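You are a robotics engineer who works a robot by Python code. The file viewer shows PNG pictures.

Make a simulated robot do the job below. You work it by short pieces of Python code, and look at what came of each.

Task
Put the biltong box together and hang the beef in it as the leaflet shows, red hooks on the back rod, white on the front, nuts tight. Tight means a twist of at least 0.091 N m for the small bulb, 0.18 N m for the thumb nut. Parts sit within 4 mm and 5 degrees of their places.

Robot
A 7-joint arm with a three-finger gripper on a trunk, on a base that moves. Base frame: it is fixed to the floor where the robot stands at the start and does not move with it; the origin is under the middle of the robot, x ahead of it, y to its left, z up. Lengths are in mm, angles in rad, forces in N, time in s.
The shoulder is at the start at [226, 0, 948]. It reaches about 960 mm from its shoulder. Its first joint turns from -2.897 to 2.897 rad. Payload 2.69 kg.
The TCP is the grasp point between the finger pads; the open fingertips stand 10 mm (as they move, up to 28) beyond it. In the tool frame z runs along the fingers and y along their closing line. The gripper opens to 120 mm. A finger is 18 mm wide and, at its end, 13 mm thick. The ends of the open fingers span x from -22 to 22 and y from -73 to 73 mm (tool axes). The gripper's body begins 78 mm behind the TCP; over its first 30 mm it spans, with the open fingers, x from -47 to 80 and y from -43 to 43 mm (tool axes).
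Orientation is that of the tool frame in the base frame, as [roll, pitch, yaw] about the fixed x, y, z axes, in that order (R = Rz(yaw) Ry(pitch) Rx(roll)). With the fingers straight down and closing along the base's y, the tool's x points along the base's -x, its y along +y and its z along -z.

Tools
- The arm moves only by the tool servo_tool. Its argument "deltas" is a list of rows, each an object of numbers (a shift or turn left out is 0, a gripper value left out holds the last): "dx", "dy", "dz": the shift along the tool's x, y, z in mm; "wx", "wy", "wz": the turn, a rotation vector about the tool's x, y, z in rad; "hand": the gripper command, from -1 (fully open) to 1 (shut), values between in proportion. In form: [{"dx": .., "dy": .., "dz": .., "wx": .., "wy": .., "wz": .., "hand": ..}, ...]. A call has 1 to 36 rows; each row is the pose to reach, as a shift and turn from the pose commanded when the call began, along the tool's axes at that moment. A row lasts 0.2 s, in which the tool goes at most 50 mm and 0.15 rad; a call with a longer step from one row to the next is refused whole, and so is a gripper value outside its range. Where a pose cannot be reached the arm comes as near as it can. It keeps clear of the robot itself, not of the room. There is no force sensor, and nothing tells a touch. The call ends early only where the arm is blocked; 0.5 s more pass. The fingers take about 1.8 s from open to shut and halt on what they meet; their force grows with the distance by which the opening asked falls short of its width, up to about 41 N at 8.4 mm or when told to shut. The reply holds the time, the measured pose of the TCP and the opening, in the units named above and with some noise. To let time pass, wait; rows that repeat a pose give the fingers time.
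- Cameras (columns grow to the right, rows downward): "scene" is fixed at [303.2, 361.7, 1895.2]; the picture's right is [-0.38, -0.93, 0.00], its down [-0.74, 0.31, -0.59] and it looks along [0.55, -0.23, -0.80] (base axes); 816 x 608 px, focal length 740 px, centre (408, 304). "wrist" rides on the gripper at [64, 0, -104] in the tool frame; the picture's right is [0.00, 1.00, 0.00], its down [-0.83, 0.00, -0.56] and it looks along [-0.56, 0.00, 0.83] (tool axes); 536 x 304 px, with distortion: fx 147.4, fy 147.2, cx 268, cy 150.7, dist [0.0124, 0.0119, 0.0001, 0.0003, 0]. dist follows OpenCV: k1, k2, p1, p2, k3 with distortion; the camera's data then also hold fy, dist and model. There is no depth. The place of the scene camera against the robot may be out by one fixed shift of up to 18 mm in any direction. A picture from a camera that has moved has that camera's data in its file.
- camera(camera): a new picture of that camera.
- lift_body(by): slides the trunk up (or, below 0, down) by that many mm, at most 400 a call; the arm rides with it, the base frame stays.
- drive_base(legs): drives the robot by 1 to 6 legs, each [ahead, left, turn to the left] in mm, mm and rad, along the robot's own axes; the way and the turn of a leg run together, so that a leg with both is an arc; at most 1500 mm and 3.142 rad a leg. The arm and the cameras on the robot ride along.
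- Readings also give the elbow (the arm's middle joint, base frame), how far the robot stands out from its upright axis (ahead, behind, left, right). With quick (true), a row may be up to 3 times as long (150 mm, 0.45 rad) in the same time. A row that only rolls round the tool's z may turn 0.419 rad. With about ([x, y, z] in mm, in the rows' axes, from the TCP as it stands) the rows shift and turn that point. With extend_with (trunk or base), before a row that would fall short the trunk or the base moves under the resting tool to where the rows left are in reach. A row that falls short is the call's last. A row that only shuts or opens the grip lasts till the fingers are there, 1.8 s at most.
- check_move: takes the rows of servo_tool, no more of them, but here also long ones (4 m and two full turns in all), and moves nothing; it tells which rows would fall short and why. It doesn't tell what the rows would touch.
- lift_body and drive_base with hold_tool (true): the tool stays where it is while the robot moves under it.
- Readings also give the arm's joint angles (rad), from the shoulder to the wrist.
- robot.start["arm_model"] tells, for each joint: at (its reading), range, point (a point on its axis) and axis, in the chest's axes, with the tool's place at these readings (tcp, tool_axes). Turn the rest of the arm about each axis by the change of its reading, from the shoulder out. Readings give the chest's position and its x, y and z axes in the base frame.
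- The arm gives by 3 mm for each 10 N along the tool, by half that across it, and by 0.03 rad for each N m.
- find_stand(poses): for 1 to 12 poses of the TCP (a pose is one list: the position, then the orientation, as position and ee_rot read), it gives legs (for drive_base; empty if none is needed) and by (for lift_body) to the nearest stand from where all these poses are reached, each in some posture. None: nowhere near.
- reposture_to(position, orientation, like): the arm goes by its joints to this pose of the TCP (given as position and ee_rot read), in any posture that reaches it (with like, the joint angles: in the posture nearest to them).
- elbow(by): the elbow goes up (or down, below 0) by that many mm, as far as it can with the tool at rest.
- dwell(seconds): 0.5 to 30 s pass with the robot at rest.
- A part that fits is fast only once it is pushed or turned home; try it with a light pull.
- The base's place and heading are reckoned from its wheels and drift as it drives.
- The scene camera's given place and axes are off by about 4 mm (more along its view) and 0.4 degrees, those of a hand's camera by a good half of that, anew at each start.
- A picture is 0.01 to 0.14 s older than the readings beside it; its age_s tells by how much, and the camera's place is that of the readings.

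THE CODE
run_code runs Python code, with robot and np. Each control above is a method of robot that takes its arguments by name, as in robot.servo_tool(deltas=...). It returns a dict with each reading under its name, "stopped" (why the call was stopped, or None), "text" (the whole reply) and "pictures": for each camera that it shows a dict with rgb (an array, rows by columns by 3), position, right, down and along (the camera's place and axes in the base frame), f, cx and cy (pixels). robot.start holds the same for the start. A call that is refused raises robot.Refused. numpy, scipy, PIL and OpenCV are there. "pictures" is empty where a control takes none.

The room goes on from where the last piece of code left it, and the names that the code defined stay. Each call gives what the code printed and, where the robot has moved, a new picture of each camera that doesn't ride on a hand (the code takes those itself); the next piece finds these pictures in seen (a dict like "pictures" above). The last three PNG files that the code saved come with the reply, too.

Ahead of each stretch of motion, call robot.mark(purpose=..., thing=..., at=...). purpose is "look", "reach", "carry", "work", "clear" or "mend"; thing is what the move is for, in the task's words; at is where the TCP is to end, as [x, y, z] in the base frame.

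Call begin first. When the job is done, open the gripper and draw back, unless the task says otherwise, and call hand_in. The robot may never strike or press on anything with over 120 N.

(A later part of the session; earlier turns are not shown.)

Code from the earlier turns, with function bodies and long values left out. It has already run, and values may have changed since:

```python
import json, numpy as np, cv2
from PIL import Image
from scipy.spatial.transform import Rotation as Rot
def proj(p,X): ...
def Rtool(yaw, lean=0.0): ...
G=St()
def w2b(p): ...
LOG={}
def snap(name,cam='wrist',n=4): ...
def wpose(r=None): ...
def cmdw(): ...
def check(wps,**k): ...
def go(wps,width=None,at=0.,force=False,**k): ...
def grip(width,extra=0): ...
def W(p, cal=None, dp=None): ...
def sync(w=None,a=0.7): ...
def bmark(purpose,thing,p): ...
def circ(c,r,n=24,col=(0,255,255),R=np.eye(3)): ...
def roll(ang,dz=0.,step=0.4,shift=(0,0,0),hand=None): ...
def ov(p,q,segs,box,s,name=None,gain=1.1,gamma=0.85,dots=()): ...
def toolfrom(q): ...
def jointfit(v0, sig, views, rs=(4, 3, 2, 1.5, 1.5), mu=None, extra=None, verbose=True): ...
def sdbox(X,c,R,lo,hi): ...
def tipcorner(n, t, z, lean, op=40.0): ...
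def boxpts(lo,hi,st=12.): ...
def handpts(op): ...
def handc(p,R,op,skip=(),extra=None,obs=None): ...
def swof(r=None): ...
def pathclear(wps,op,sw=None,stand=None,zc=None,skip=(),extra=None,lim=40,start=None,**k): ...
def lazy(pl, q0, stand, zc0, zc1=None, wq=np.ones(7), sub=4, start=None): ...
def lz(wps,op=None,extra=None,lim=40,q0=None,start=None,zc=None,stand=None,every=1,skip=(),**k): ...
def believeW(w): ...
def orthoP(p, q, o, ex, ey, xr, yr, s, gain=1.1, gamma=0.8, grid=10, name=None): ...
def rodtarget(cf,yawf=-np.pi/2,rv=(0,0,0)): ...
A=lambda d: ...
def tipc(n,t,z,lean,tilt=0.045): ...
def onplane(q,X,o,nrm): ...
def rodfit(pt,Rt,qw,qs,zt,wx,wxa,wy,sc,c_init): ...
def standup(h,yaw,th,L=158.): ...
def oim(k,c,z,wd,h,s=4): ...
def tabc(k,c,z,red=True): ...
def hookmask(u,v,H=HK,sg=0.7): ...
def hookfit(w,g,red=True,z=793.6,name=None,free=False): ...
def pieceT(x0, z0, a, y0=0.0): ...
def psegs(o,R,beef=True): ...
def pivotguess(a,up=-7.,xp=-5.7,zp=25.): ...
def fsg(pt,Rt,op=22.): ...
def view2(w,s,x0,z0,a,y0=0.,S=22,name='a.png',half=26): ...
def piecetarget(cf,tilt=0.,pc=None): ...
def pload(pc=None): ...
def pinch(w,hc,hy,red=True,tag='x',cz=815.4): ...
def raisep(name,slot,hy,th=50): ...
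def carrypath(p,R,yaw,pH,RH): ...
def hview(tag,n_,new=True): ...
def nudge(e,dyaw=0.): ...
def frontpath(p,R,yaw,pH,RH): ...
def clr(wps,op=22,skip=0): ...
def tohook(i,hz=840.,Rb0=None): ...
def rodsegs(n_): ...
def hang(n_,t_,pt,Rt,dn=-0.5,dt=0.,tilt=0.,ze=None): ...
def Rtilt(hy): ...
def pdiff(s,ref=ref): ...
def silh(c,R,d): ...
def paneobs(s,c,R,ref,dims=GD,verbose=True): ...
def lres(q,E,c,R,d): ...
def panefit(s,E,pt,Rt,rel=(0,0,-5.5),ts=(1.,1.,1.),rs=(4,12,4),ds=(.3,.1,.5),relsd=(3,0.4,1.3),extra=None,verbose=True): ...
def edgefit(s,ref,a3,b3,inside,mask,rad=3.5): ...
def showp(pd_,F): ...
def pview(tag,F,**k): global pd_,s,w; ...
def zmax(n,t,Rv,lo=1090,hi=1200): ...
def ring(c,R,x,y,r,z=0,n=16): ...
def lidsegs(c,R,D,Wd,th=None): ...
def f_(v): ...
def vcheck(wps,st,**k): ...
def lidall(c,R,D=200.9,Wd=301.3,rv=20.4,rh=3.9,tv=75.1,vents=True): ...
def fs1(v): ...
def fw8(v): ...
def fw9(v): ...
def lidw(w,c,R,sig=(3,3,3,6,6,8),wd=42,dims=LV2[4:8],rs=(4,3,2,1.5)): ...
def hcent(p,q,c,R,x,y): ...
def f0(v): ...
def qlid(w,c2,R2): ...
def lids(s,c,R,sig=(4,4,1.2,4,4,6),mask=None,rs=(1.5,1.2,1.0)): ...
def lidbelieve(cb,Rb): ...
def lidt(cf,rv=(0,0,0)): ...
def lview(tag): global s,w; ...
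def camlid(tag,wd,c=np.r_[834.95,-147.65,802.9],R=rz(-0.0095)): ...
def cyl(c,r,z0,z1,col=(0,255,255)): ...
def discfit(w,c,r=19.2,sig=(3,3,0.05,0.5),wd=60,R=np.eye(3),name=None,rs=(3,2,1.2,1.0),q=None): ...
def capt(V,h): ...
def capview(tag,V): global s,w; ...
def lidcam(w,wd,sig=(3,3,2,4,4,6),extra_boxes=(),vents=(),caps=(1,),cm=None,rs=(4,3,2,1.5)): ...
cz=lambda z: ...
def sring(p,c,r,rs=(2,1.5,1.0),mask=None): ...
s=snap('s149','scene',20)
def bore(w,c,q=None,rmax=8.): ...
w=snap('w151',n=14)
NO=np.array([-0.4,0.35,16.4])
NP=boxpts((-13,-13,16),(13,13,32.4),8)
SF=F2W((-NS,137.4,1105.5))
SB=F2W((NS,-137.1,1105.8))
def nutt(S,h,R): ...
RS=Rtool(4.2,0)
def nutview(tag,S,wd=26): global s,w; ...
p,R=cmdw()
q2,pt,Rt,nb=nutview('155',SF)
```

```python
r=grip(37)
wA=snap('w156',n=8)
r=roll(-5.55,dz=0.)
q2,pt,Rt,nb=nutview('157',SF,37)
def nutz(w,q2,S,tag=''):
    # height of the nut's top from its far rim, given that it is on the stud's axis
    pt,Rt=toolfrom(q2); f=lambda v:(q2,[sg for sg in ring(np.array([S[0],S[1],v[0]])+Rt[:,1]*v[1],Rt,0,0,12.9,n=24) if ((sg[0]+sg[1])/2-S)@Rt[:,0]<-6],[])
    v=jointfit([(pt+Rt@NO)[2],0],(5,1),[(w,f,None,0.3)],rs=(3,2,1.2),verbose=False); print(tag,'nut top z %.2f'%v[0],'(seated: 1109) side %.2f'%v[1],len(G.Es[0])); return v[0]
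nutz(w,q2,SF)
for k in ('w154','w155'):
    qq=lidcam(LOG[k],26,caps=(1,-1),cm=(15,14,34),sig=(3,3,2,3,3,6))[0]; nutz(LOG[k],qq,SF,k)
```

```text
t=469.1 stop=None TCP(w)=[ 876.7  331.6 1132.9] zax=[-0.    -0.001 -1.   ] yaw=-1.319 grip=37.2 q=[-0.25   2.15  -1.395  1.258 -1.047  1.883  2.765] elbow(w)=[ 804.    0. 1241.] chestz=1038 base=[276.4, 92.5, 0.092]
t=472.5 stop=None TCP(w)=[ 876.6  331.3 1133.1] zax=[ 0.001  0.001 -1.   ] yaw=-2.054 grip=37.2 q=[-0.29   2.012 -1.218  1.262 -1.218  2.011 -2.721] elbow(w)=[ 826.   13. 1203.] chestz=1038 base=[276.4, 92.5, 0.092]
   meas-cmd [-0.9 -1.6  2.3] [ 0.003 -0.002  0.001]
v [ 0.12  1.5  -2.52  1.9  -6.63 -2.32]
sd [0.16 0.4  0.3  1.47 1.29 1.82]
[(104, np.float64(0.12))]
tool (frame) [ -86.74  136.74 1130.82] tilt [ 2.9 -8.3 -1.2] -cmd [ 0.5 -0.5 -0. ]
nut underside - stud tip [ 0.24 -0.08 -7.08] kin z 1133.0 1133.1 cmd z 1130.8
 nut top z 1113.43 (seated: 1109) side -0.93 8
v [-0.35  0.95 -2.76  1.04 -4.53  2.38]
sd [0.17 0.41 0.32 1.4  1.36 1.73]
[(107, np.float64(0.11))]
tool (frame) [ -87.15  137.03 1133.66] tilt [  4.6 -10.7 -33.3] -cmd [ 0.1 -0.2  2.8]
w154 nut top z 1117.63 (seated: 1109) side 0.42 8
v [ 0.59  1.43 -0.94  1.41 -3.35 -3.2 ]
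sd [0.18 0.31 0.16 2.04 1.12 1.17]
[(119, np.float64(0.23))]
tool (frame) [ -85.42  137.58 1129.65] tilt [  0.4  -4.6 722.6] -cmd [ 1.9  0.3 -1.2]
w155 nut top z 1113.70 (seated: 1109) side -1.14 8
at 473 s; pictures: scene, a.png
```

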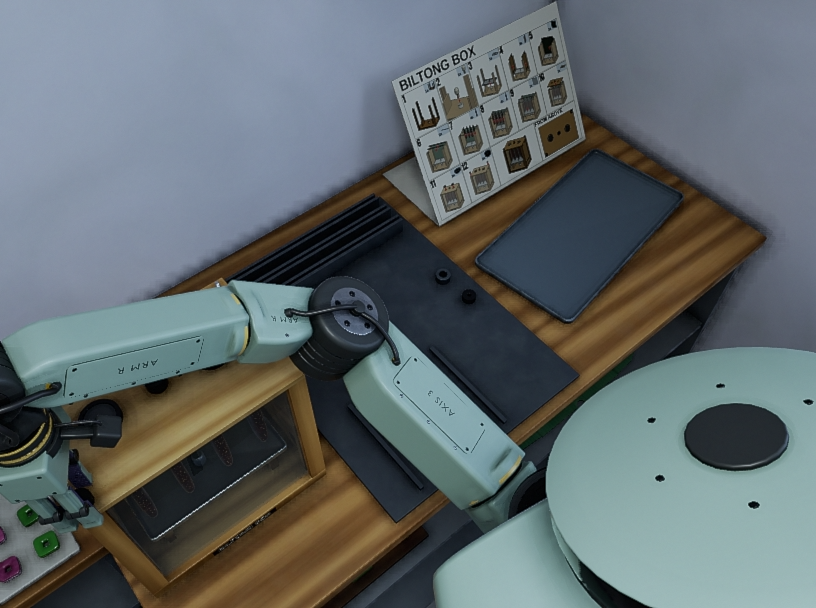

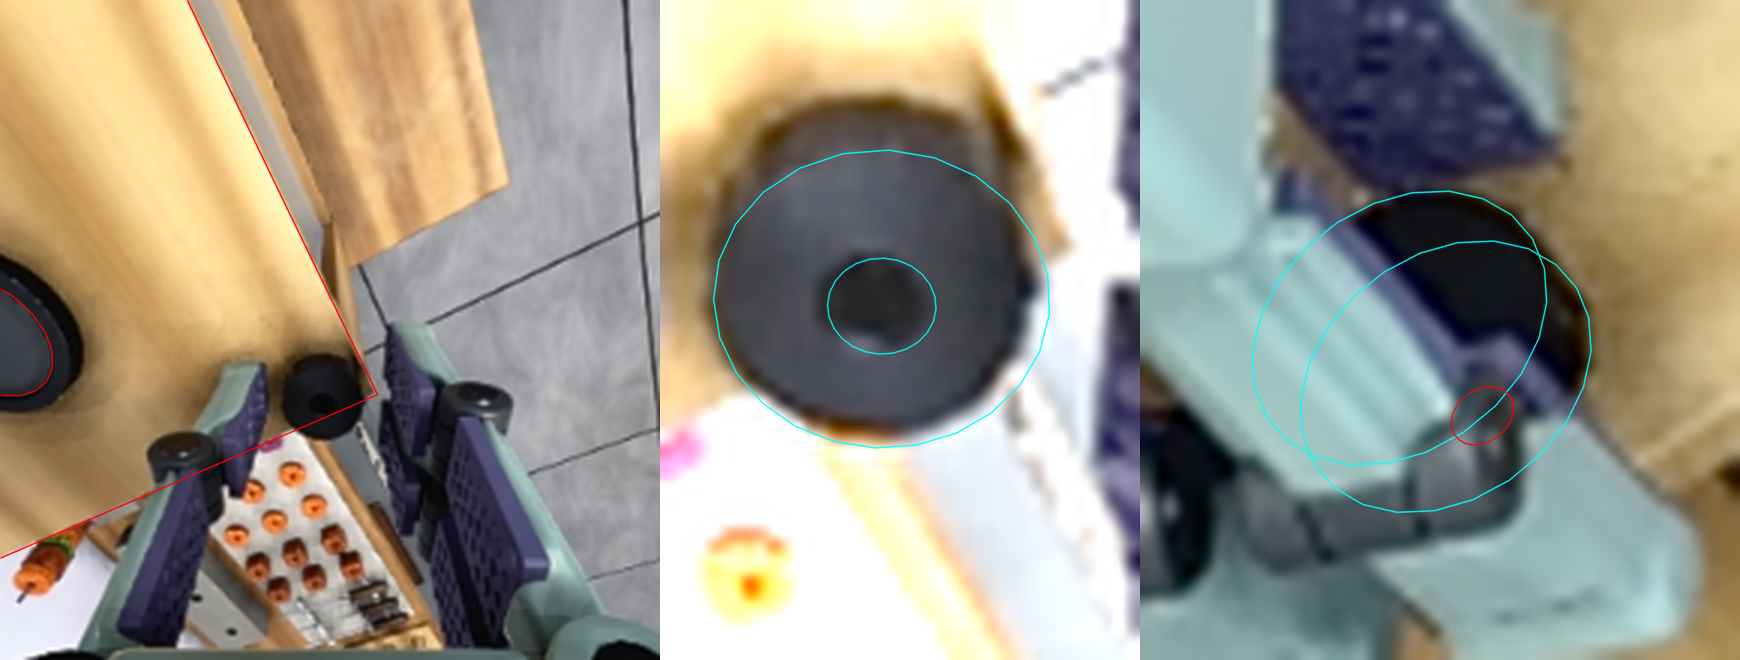

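```python
r=grip(20.5)
r=roll(5.55,dz=4.3)
q2,pt,Rt,nb=nutview('158',SF); nutz(w,q2,SF)
```

```text
t=473.7 stop=None TCP(w)=[ 877.7  330.3 1132.8] zax=[ 0.003  0.001 -1.   ] yaw=-2.056 grip=26.5 q=[-0.291  2.014 -1.22   1.26  -1.22   2.011 -2.721] elbow(w)=[ 824.   16. 1202.] chestz=1038 base=[276.4, 92.5, 0.092]
t=477.1 stop=None TCP(w)=[ 878.5  331.8 1132.3] zax=[ 0.003 -0.001 -1.   ] yaw=-1.327 grip=26.5 q=[-0.25   2.15  -1.401  1.26  -1.047  1.878  2.768] elbow(w)=[ 806.   -0. 1242.] chestz=1039 base=[276.4, 92.5, 0.092]
   meas-cmd [ 1.  -1.   5.8] [-0.    -0.004 -0.005]
v [ 1.12  0.53 -0.04  0.84 -3.21 -4.98]
sd [0.18 0.31 0.17 2.01 1.14 1.1 ]
[(119, np.float64(0.2))]
tool (frame) [ -85.53  137.1  1130.53] tilt [  2.   -6.4 -12.4] -cmd [ 1.7 -0.2  4. ]
nut underside - stud tip [ 1.09  0.01 -7.38] kin z 1130.6 1132.3 cmd z 1126.5
 nut top z 1112.77 (seated: 1109) side -1.10 8
at 477 s; pictures: scene, a.png
```

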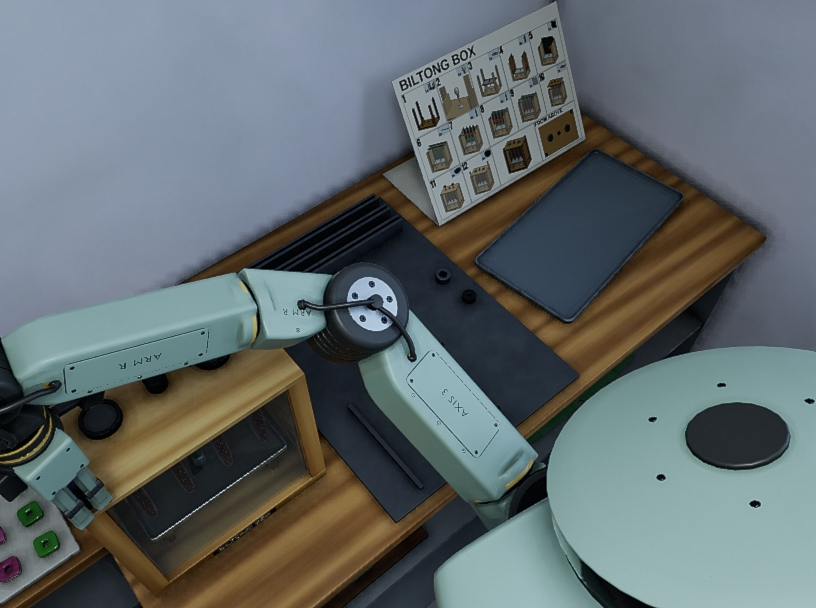

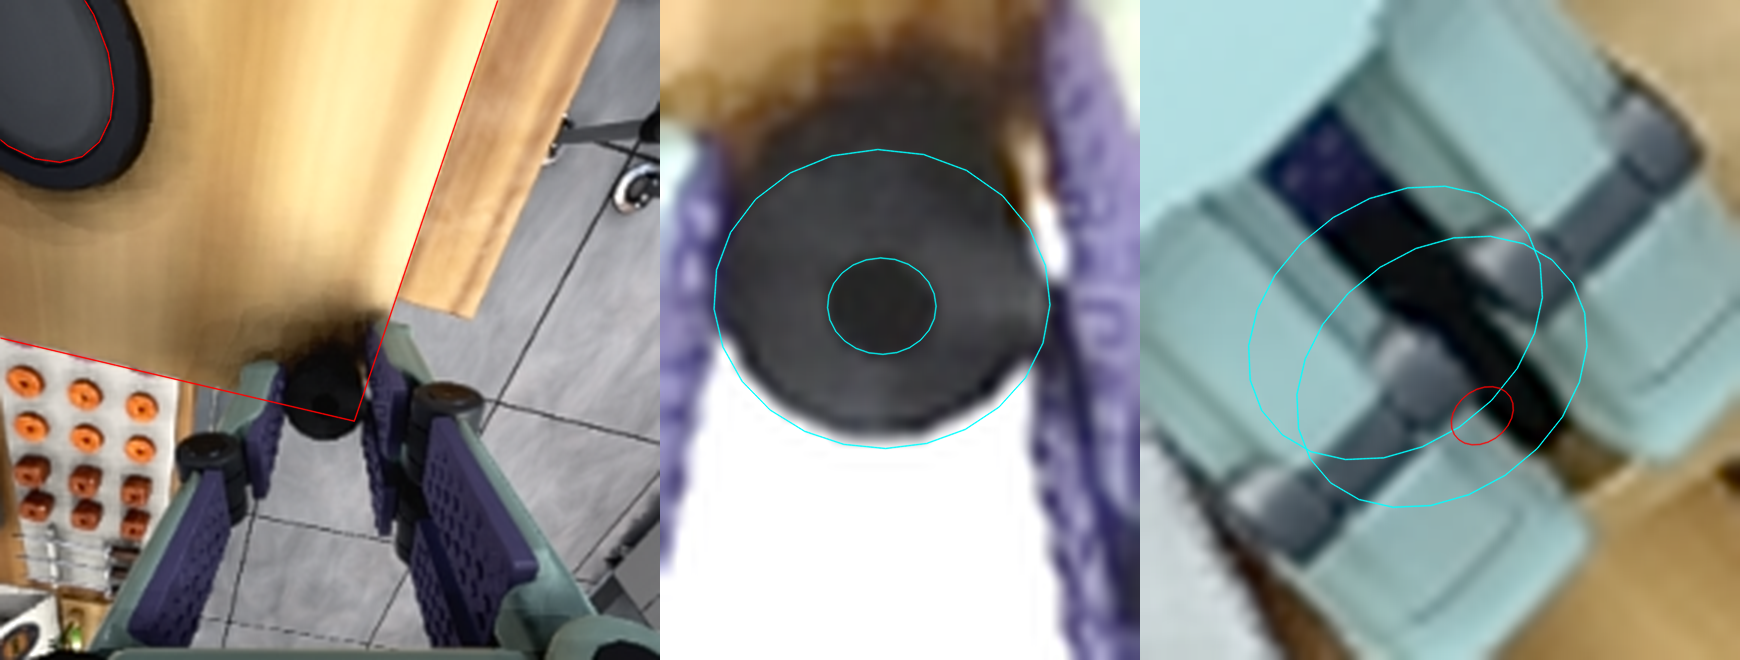

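```python
import io,contextlib
def quiet(f,*a,**k):
    with contextlib.redirect_stdout(io.StringIO()): return f(*a,**k)
NLOG=[]
def nmeas(tag,S,wd,w_=None):
    w_=snap(tag,n=14) if w_ is None else w_
    q2,pt,Rt,_=quiet(lidcam,w_,wd,caps=(1,-1),cm=(15,10,34),sig=(3,3,2,3,3,8)); z=quiet(nutz,w_,q2,S)
    yw=Rot.from_matrix(Rt@cmdw()[1].T).as_rotvec()[2]*1e3; yk=Rot.from_matrix(toolfrom(W(w_))[1]@cmdw()[1].T).as_rotvec()[2]*1e3
    print('%s nut top %.2f  hand %s  yaw lag: lid %.1f cam %.1f  q7 %.3f grip %.1f'%(tag,z,(pt-S*[1,1,0]).round(1),yw,yk,G.last['joint angles'][6],G.last['grip_width'])); NLOG.append((tag,z,yw)); return z,yw,pt
def cycle(i,S,gw=20.5,dz=0.9,back=-0.9,first=False):
    quiet(grip,36); nmeas('n%do'%i,S,36)
    r=quiet(roll,-5.55,dz=back); assert not r['stopped'] and 'short' not in r['text'],r['text']
    quiet(grip,gw)
    r=quiet(roll,5.55,dz=dz); assert not r['stopped'] and 'short' not in r['text'],r['text']
    return nmeas('n%dc'%(i+1),S,26)
nmeas('w155',SF,26,LOG['w155']); nmeas('w156',SF,37,LOG['w156']); nmeas('w158',SF,26,LOG['w158'])
cycle(2,SF,back=-0.5); cycle(3,SF)
```

```text
w155 nut top 1113.71  hand [   1.5    0.2 1129.6]  yaw lag: lid -10.6 cam -7.4  q7 2.768 grip 26.5
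w156 nut top 1113.63  hand [  -0.1    0.1 1131.6]  yaw lag: lid -5.1 cam 0.6  q7 2.768 grip 26.5
w158 nut top 1112.78  hand [   1.3   -0.3 1130.5]  yaw lag: lid -12.5 cam -7.5  q7 2.768 grip 26.5
n2o nut top 1112.85  hand [  -0.3    1.1 1127.2]  yaw lag: lid -8.9 cam -2.7  q7 2.770 grip 35.8
n3c nut top 1111.84  hand [   1.3   -0.1 1126.4]  yaw lag: lid -11.2 cam -7.8  q7 2.759 grip 26.2
n3o nut top 1111.94  hand [  -0.4    1.5 1127.2]  yaw lag: lid -6.9 cam -0.2  q7 2.756 grip 36.0
n4c nut top 1111.10  hand [   1.6   -0.3 1126.5]  yaw lag: lid -9.5 cam -3.7  q7 2.758 grip 26.4
at 494 s; pictures: scene
```

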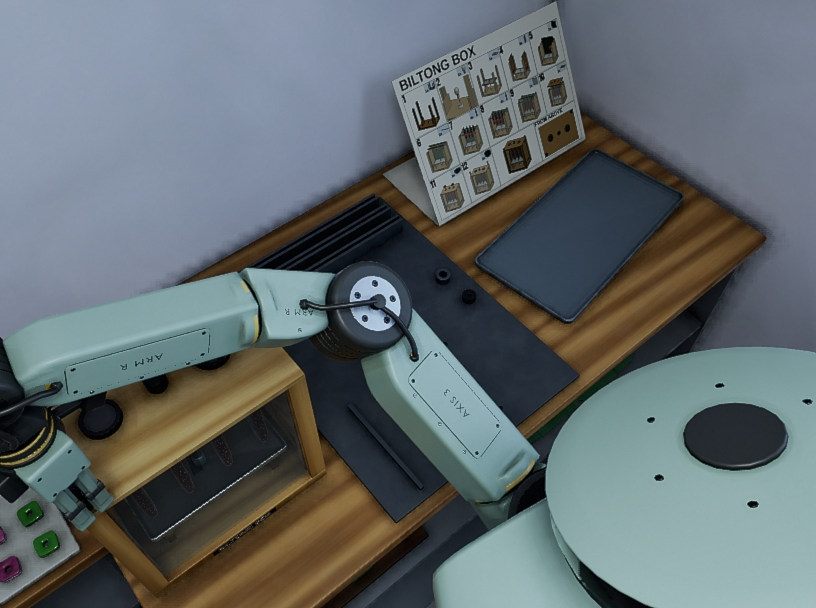

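```python
zp=NLOG[-1][1]
for i in (4,5):
    z,yw,pt=cycle(i,SF)
    if zp-z<0.55: break
    zp=z
```

```text
n4o nut top 1111.42  hand [  -0.1   -0.1 1127.3]  yaw lag: lid -5.6 cam 1.3  q7 2.754 grip 36.0
n5c nut top 1110.05  hand [   1.3    0.5 1126.8]  yaw lag: lid -3.4 cam 2.1  q7 2.751 grip 26.5
n5o nut top 1110.27  hand [  -0.4    0.7 1127.5]  yaw lag: lid -8.6 cam -2.3  q7 2.756 grip 36.2
n6c nut top 1109.97  hand [   1.3    0.9 1126.4]  yaw lag: lid -3.3 cam 2.6  q7 2.752 grip 26.5
at 511 s; pictures: scene
```

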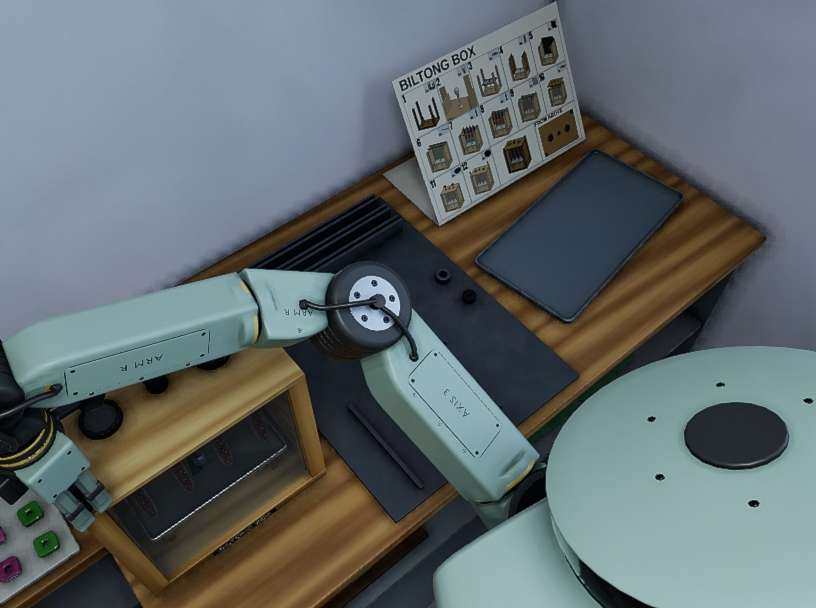

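```python
r=grip(17.4)
nmeas('n6d',SF,26)
r=roll(0.16,dz=0.)
nmeas('n7c',SF,26)
```

```text
t=511.3 stop=None TCP(w)=[ 879.8  332.3 1128. ] zax=[ 0.005 -0.001 -1.   ] yaw=-1.322 grip=26.5 q=[-0.241  2.169 -1.429  1.274 -1.023  1.85   2.758] elbow(w)=[ 803.   -3. 1247.] chestz=1039 base=[276.4, 92.5, 0.092]
n6d nut top 1109.95  hand [   1.3    0.7 1126.6]  yaw lag: lid -9.1 cam -3.4  q7 2.758 grip 26.5
t=512.1 stop=None TCP(w)=[ 879.9  332.3 1128. ] zax=[ 0.003  0.001 -1.   ] yaw=-1.467 grip=26.5 q=[-0.243  2.159 -1.415  1.274 -1.035  1.861  2.909] elbow(w)=[ 805.   -2. 1244.] chestz=1039 base=[276.4, 92.5, 0.092]
   meas-cmd [ 2.4 -0.6  1.9] [ 0.002 -0.004  0.015]
n7c nut top 1110.14  hand [   1.3    0.7 1126.5]  yaw lag: lid 5.7 cam 13.0  q7 2.909 grip 26.5
at 512 s; pictures: scene
```

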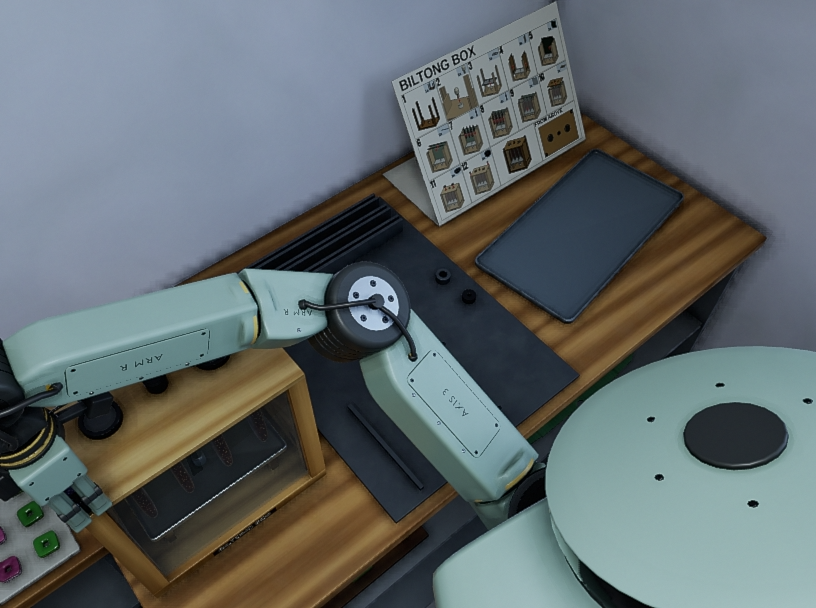

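```python
p,R=cmdw(); y0=np.arctan2(R[1,0],R[0,0]); print(y0,p); n1=np.array([967.6,-359.8,804.]); RN=Rtool(1.2,0)
bmark('clear','first thumb nut',p+[0,0,25]); grip(37); nmeas('n7o',SF,37)
wps=[(p+[0,0,25],R,0.6),((845,220,1155),Rtool(y0+0.55,0)),((860,-50,1125),Rtool(y0+1.45,0)),((950,-320,930),Rtool(1.05,0)),((n1[0],n1[1]+1,872),RN),((n1[0],n1[1],843),RN,0.5)]
O=lz(wps,37,every=3,lim=30,blend=20); print(check(wps+[((n1[0],n1[1],820),RN)],blend=20))
bmark('reach','second thumb nut',(n1[0],n1[1],820))
r=go(wps,blend=20)
w=snap('w160',n=14); sync(w,0.6); s=snap('s160','scene',20)
pt,Rt=toolfrom(W(w)); nc=bore(w,n1)
i0=ov(w,W(w),cyl(nc,13,792,804)+circ(nc,4.2,col=(255,0,0)),(233,85,303,155),10,None,2.2,0.7)
u=proj(W(s),SF).round().astype(int); i1=ov(s,W(s),cyl(SF,13,1097,1109.5),(u[0]-25,u[1]-25,u[0]+25,u[1]+25),14,None,1.7,0.7)
Image.fromarray(np.hstack([i0,i1])).save('a.png')
```

```text
-1.4817570411247765 [ 877.492  332.893 1126.137]
t=512.9 stop=None TCP(w)=[ 876.7  332.6 1127.5] zax=[ 0.005  0.    -1.   ] yaw=-1.484 grip=37.0 q=[-0.241  2.161 -1.417  1.278 -1.031  1.857  2.927] elbow(w)=[ 806.    1. 1241.] chestz=1039 base=[276.4, 92.5, 0.092]
n7o nut top 1110.32  hand [  -0.5    0.6 1126.7]  yaw lag: lid -9.7 cam -2.8  q7 2.927 grip 37.0
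u1.03 [ 876.  328. 1150.] sw75 el[ 797.    2. 1250.] m-0.01 q7=2.9  || frame:28thumb stud2:18thumb
u1.75 [ 853.  249. 1154.] sw80 el[ 804.  -78. 1242.] m0.03 q7=2.6  || 
u2.27 [ 849.  146. 1147.] sw92 el[ 806. -165. 1202.] m-0.03 q7=2.2  || frame:25thumb
u2.70 [ 856.   30. 1134.] sw109 el[ 793. -242. 1140.] m-0.21 q7=1.8  || frame:12thumb
u3.11 [ 870.  -79. 1104.] sw126 el[ 771. -291. 1063.] m-0.40 q7=1.2  || 
u3.45 [ 901. -172. 1037.] sw130 el[ 721. -334. 1003.] m-0.40 q7=0.4  || 
u3.80 [ 932. -265.  969.] sw129 el[ 674. -358.  968.] m-0.30 q7=-0.4  || 
u4.69 [ 962. -347.  890.] sw124 el[ 646. -367.  951.] m-0.10 q7=-1.0  || 
u6.00 [ 968. -360.  843.] sw124 el[ 637. -365.  931.] m-0.02 q7=-1.1  || 
(27, 'every row is in reach')
t=518.4 stop=None TCP(w)=[ 966.9 -361.1  843.6] zax=[-0.001  0.002 -1.   ] yaw=1.198 grip=37.0 q=[ 1.189  1.649 -1.538  1.58  -1.492  1.604 -1.007] elbow(w)=[ 606. -396. 1065.] chestz=1036 base=[276.4, 92.5, 0.092]
   meas-cmd [-0.7 -1.3  0.6] [ 0.002  0.001 -0.002]
   read-cmd [-0.7 -1.3  0.6]  cam-cmd [-1.6 -2.1  0.9] [-0.001  0.002 -0.003]
bore [ 968.21 -359.83  804.  ] r 4.41 in tool [ 2.78  1.37 39.86]
at 518 s; pictures: scene, a.png
```

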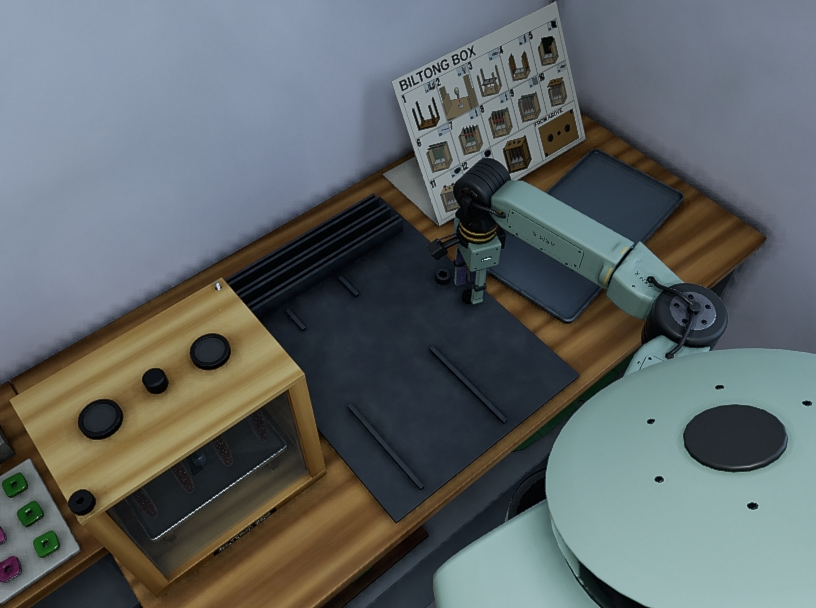

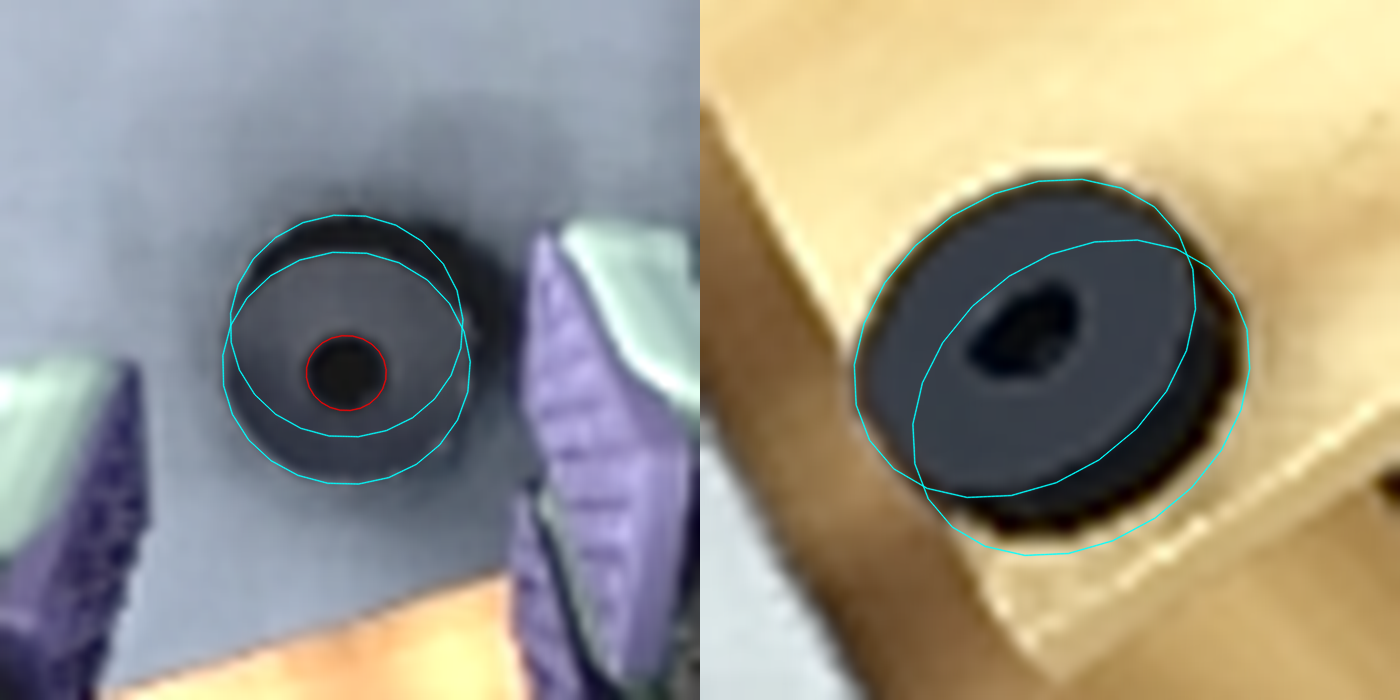

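```python
pt,Rt=believeW(w); G.cmd=(G.cmd[0],G.Rw.T@RN)
pg=np.r_[(nc-Rt@[0,0.4,0])[:2],820.6]
r=go([(pg+[0,0,11],RN),(pg,RN,0.6)],v=10,blend=3)
w=snap('w161',n=10); nc2=bore(w,nc)
r=grip(20.5)
w=snap('w162',n=14); sync(w,0.4); nc3=bore(w,nc2); pt,Rt=toolfrom(W(w)); NO=Rt.T@(nc3-pt)
ov(w,W(w),cyl(nc3,13,793,804)+circ(nc3,4.2,col=(255,0,0)),(233,95,303,165),12,'a.png',2.2,0.7)
p,R=cmdw(); RS=Rtool(3.55,0); pH=nutt(SB,6.5,RS)
wps=[(p+[0,0,25],R,0.6),((985,-260,1000),Rtool(1.95,0)),((1030,-60,1145),Rtool(3.1,0)),(pH+[-3,-22,8],RS,0.8),(pH,RS,0.4)]
O=lz(wps,26,NP,every=3,lim=30,blend=22); print(check(wps,blend=22))
```

```text
t=519.8 stop=None TCP(w)=[ 968.4 -358.2  821.3] zax=[ 0.001  0.001 -1.   ] yaw=1.196 grip=37.0 q=[ 1.187  1.621 -1.569  1.588 -1.52   1.573 -0.997] elbow(w)=[ 610. -395. 1056.] chestz=1036 base=[276.4, 92.5, 0.092]
   meas-cmd [0.6 1.5 0.7] [ 0.001 -0.001 -0.004]
bore [ 968.99 -358.96  804.  ] r 4.33 in tool [-0.17  1.1  16.55]
t=521.1 stop=None TCP(w)=[ 968.5 -358.   821.3] zax=[ 0.001  0.001 -1.   ] yaw=1.196 grip=25.7 q=[ 1.185  1.621 -1.569  1.588 -1.522  1.573 -0.997] elbow(w)=[ 610. -395. 1056.] chestz=1036 base=[276.4, 92.5, 0.092]
   read-cmd [0.6 1.7 0.7]  cam-cmd [ 0.3  1.4 -0.2] [ 0.     0.003 -0.004]
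bore [ 967.93 -358.46  804.  ] r 4.79 in tool [-0.2  -0.07 16.45]
u1.17 [ 971. -342.  873.] sw88 el[ 613. -388. 1080.] m0.37 q7=-1.1  || 
u1.67 [ 979. -292.  950.] sw89 el[ 634. -375. 1114.] m0.26 q7=-1.4  || 
u2.11 [ 990. -238. 1016.] sw90 el[ 665. -353. 1143.] m0.16 q7=-1.6  || 
u2.44 [1005. -172. 1064.] sw91 el[ 704. -321. 1163.] m0.08 q7=-1.9  || 
u2.76 [1019. -107. 1111.] sw92 el[ 744. -276. 1183.] m-0.00 q7=-2.2  || 
u3.18 [1033.  -43. 1146.] sw93 el[ 776. -222. 1201.] m-0.06 q7=-2.5  || 
u3.85 [1043.   20. 1152.] sw93 el[ 800. -175. 1204.] m-0.07 q7=-2.7  || frame:26load stud1:15fing
u5.00 [1048.   56. 1145.] sw92 el[ 811. -150. 1202.] m-0.05 q7=-2.7  || frame:19load stud1:4load
(24, 'every row is in reach')
at 521 s; pictures: scene, a.png
```

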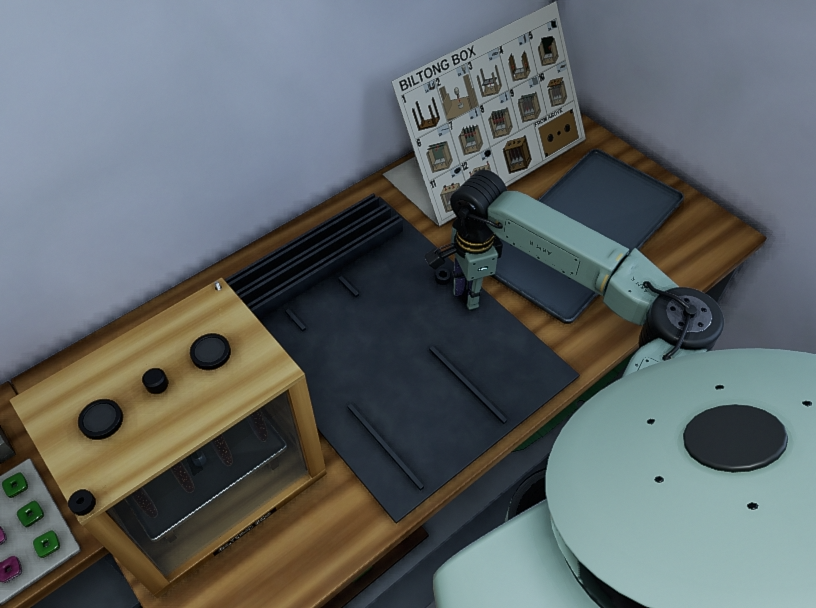

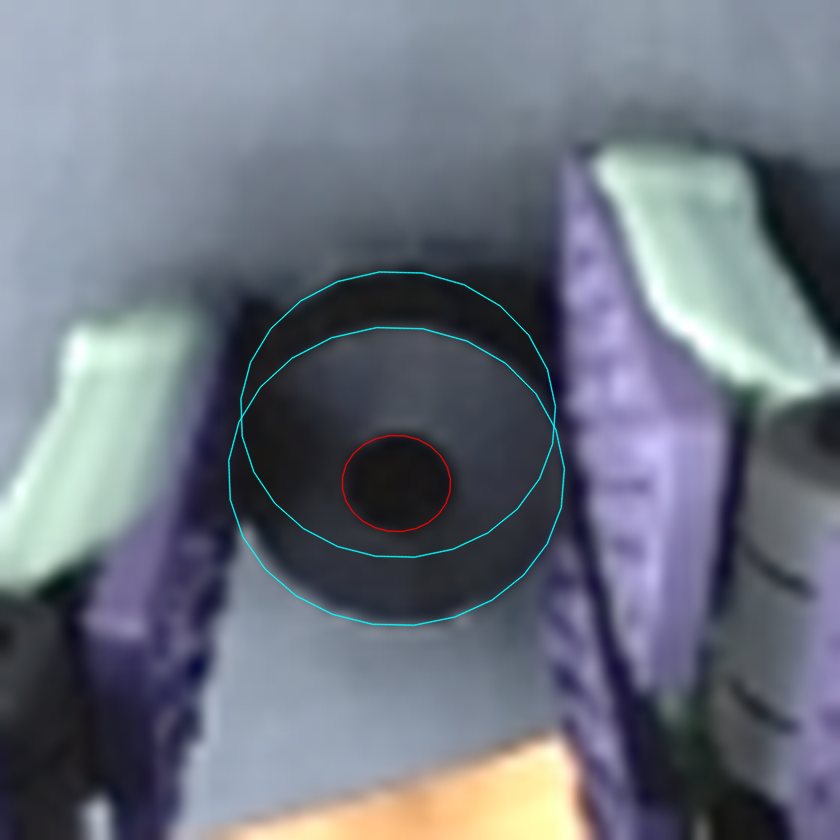

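```python
NO=np.array([-0.25,0.4,16.4]); pH=nutt(SB,6.5,RS)
wps=[(p+[0,0,25],R,0.6),((985,-260,1000),Rtool(1.95,0)),((1030,-60,1145),Rtool(3.1,0)),(pH+[-3,-22,8],RS,0.8),(pH,RS,0.4)]
bmark('carry','second thumb nut',nutt(SB,-12.5,RS))
r=go(wps,blend=22)
sync(snap('tmp',n=4),0.5); q2,pt,Rt,nb=nutview('163',SB)
_,_,_,Sg=quiet(lidcam,w,26,caps=(1,-1),cm=(15,14,34),sig=(3,3,2,3,3,6))
ov(w,q2,[(a,b,(255,0,0)) for a,b in Sg],(0,0,536,220),3,'b.png',1.0,0.9)
```

```text
t=526.2 stop=None TCP(w)=[1047.5   57.2 1146.1] zax=[-0.003 -0.002 -1.   ] yaw=-2.732 grip=25.7 q=[ 0.255  2.072 -1.304  1.121 -1.199  2.004 -2.737] elbow(w)=[ 804. -156. 1217.] chestz=1037 base=[276.4, 92.5, 0.092]
   meas-cmd [-0.5  1.2  1.4] [-0.002  0.003  0.002]
   read-cmd [-0.5  1.2  1.4]  cam-cmd [-0.4 -0.3  1.2] [-0.005  0.002  0.   ]
v [-0.16 -0.32 -1.38  3.74 -0.29 -3.01]
sd [0.22 0.1  0.23 0.76 1.38 0.68]
[(183, np.float64(0.16))]
tool (frame) [  86.36 -137.94 1144.59] tilt [ 0.5  0.5 -3.2] -cmd [-0.2 -0.6 -0.8]
nut underside - stud tip [-0.5  -0.4   6.39] kin z 1145.9 1146.1 cmd z 1145.3
at 526 s; pictures: scene, a.png, b.png
```

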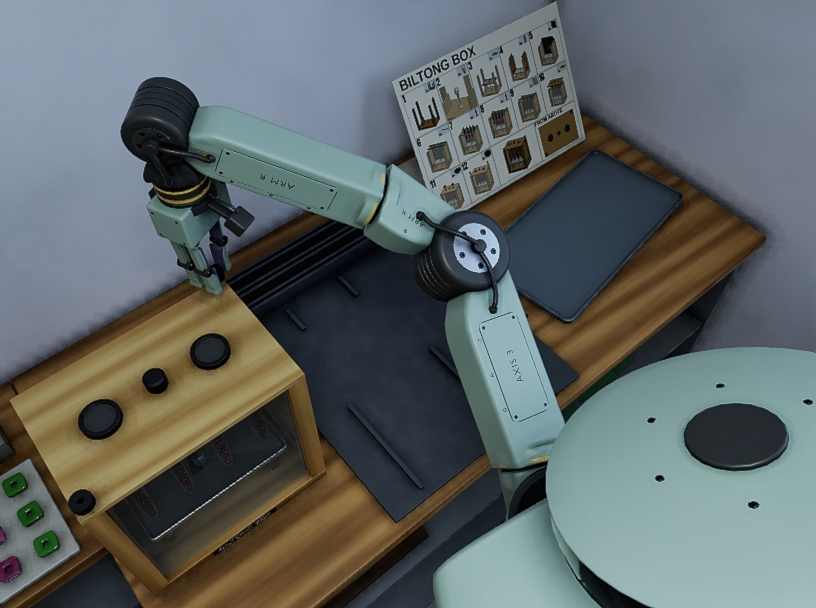

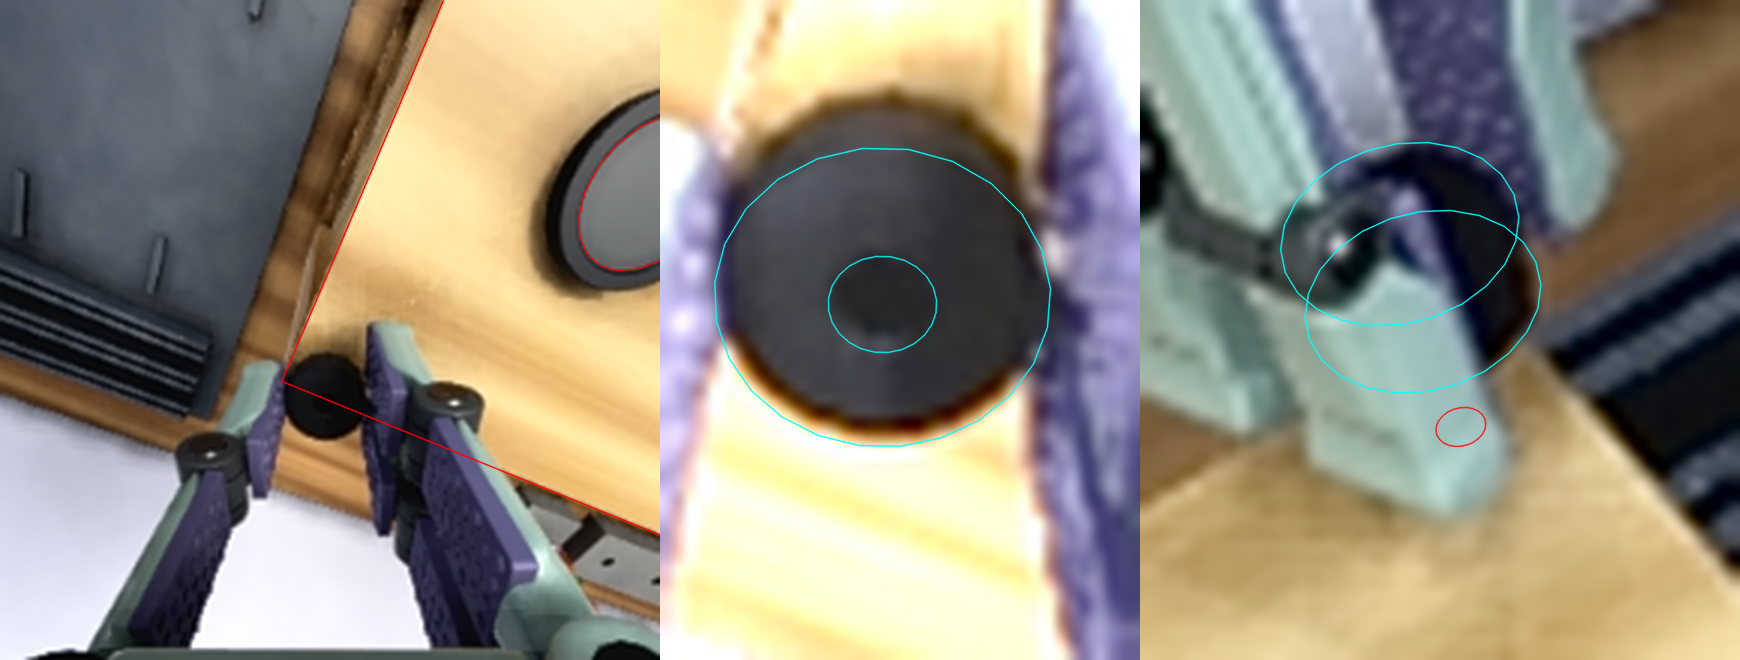

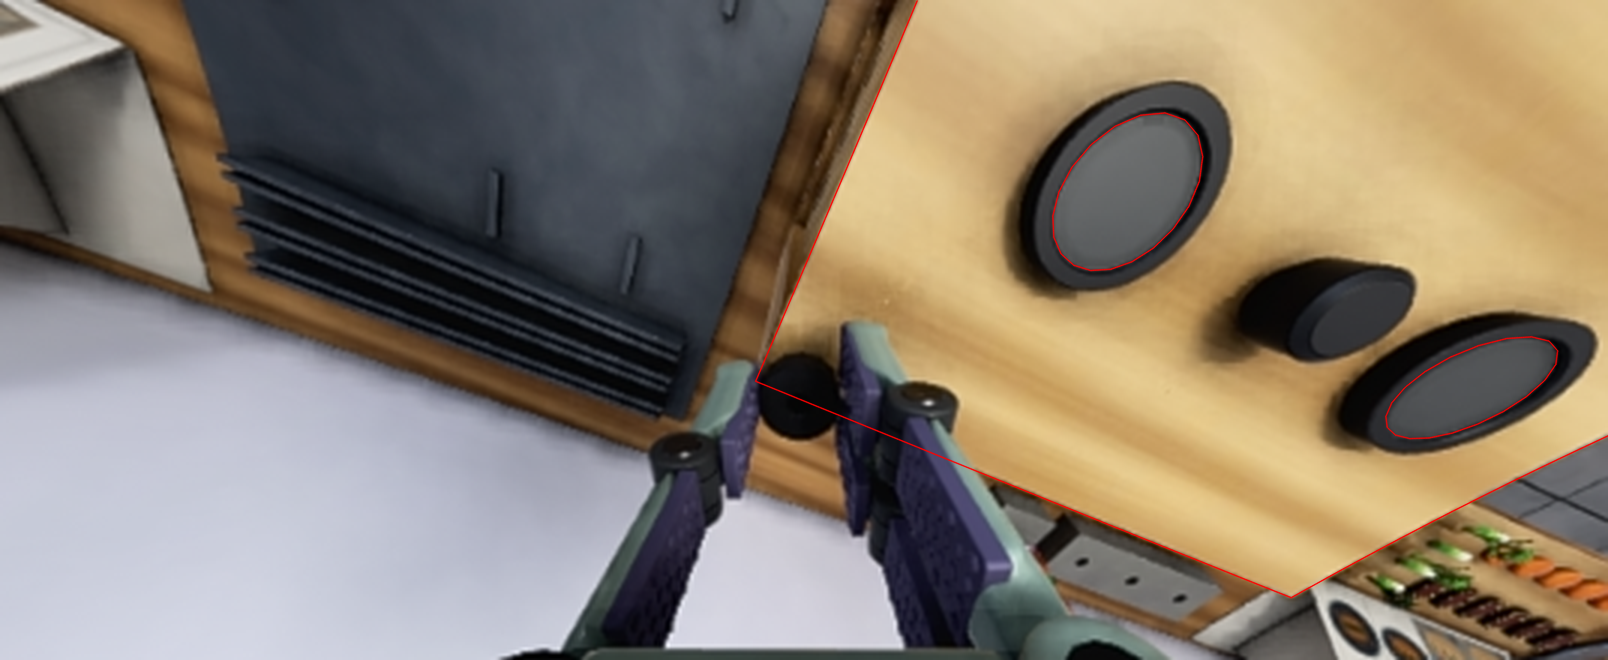

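```python
NO=np.array([0.2,0.4,16.6]); p,R=cmdw()
r=go([(p+[0.9,0.5,-4.0],R),(p+[0.9,0.5,-13.3],R,0.7)],v=3.5,blend=0)
q2,pt,Rt,nb=nutview('164',SB); nutz(w,q2,SB)
```

```text
t=527.9 stop=None TCP(w)=[1050.    55.8 1132. ] zax=[-0.001 -0.006 -1.   ] yaw=-2.732 grip=25.7 q=[ 0.264  2.053 -1.311  1.152 -1.206  1.984 -2.724] elbow(w)=[ 805. -160. 1214.] chestz=1037 base=[276.4, 92.5, 0.092]
   meas-cmd [ 1.2 -0.9 -0. ] [-0.005 -0.001  0.001]
v [-0.39 -1.29 -0.21  2.   -0.65 -3.56]
sd [0.24 0.09 0.22 0.78 1.7  0.82]
[(170, np.float64(0.2))]
tool (frame) [  88.25 -138.16 1131.37] tilt [-2.9  0.7 -4. ] -cmd [ 0.8 -1.4 -0.7]
nut underside - stud tip [ 0.97 -0.93 -7.04] kin z 1131.5 1132.0 cmd z 1132.0
 nut top z 1115.53 (seated: 1109) side -1.17 8
at 528 s; pictures: scene, a.png
```

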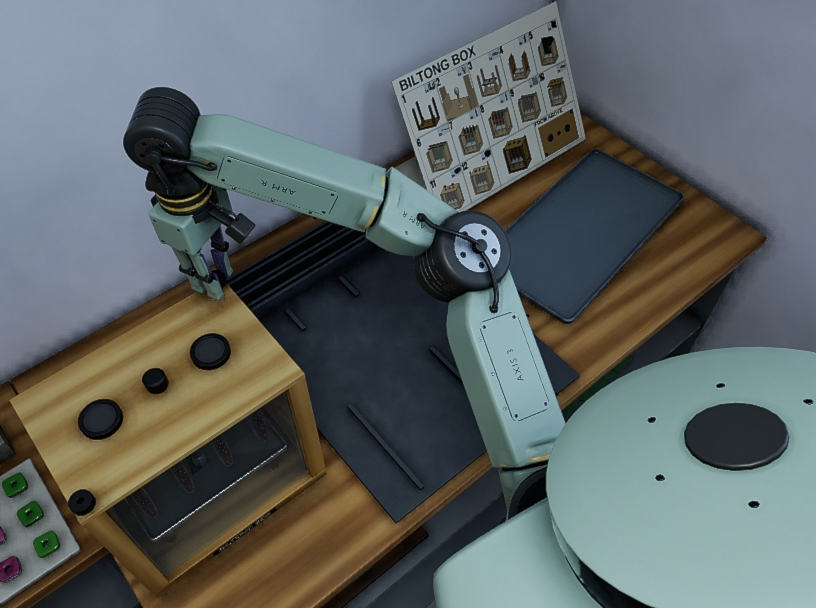

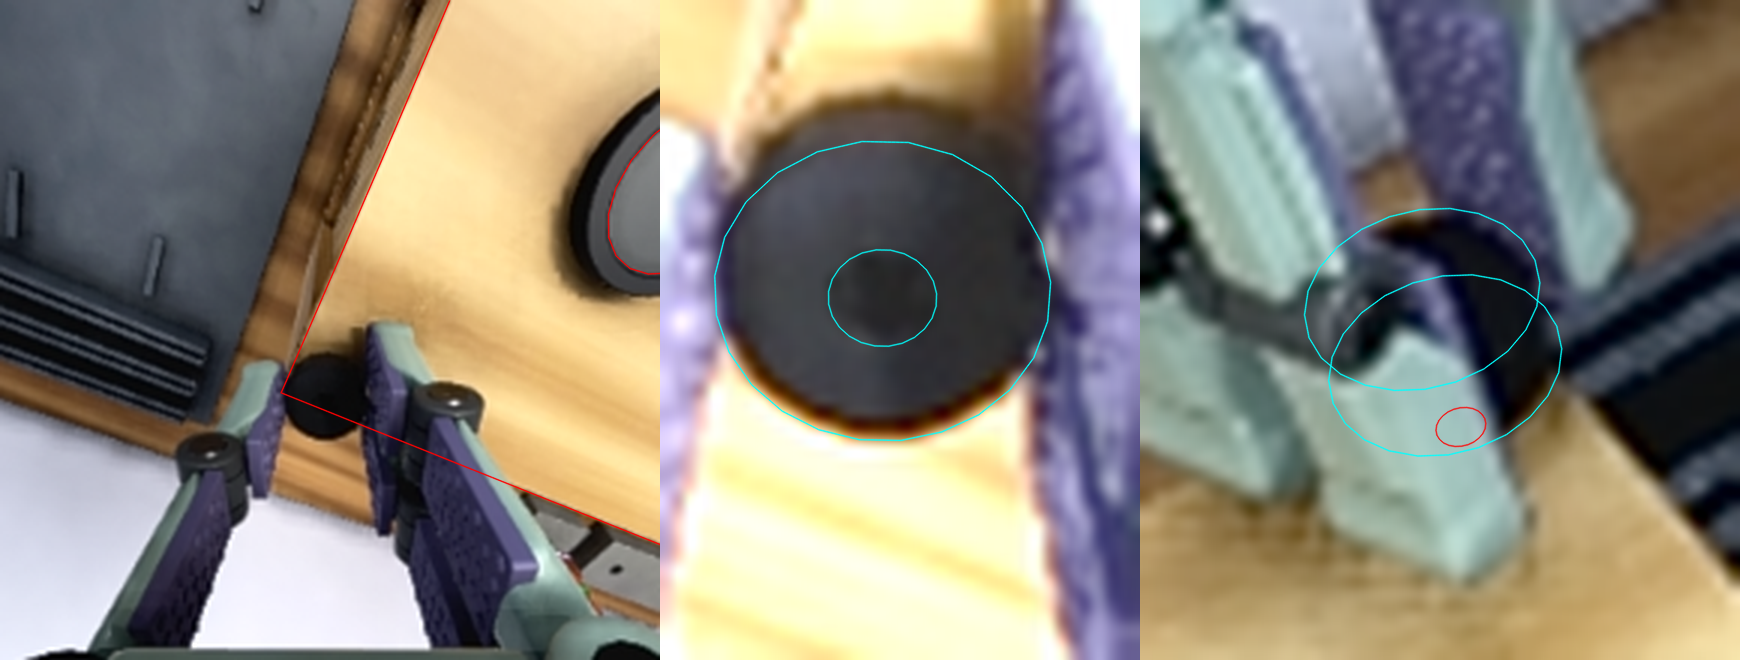

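```python
p,R=cmdw(); bmark('work','second thumb nut',nutt(SB,-12.5,RS))
r=go([(p+[-0.7,0.7,-2.0],R)],v=2.5,blend=0)
nmeas('m0',SB,26)
r=roll(5.55,dz=0.9)
nmeas('m1c',SB,26); q2,pt,Rt,nb=nutview('165',SB)
```

```text
t=528.6 stop=None TCP(w)=[1049.9   55.8 1132. ] zax=[-0.001 -0.008 -1.   ] yaw=-2.733 grip=25.7 q=[ 0.265  2.053 -1.311  1.155 -1.208  1.984 -2.723] elbow(w)=[ 805. -160. 1214.] chestz=1038 base=[276.5, 92.5, 0.092]
   meas-cmd [ 1.8 -1.5  2. ] [-0.006 -0.     0.   ]
m0 nut top 1115.63  hand [   1.3   -1.  1131.5]  yaw lag: lid -5.1 cam -2.6  q7 -2.723 grip 25.7
t=532.0 stop=None TCP(w)=[1049.5   56.8 1130.6] zax=[ 0.004 -0.001 -1.   ] yaw=-1.998 grip=25.7 q=[ 0.295  2.164 -1.473  1.161 -1.047  1.871  2.773] elbow(w)=[ 785. -159. 1239.] chestz=1037 base=[276.4, 92.5, 0.092]
   meas-cmd [ 1.5 -0.6  1.5] [ 0.001 -0.005  0.002]
m1c nut top 1113.32  hand [   2.3   -1.2 1130.3]  yaw lag: lid -0.5 cam -1.4  q7 2.773 grip 25.7
v [ 1.19 -1.75 -0.21 -0.85  5.08  0.86]
sd [0.33 0.2  0.22 0.94 1.44 0.91]
[(137, np.float64(0.09))]
tool (frame) [  89.19 -138.27 1130.31] tilt [-0.4  1.1 -0.5] -cmd [ 2.4 -2.2  1.2]
nut underside - stud tip [ 1.79 -1.29 -8.09] kin z 1130.7 1130.6 cmd z 1129.1
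at 532 s; pictures: scene, a.png
```

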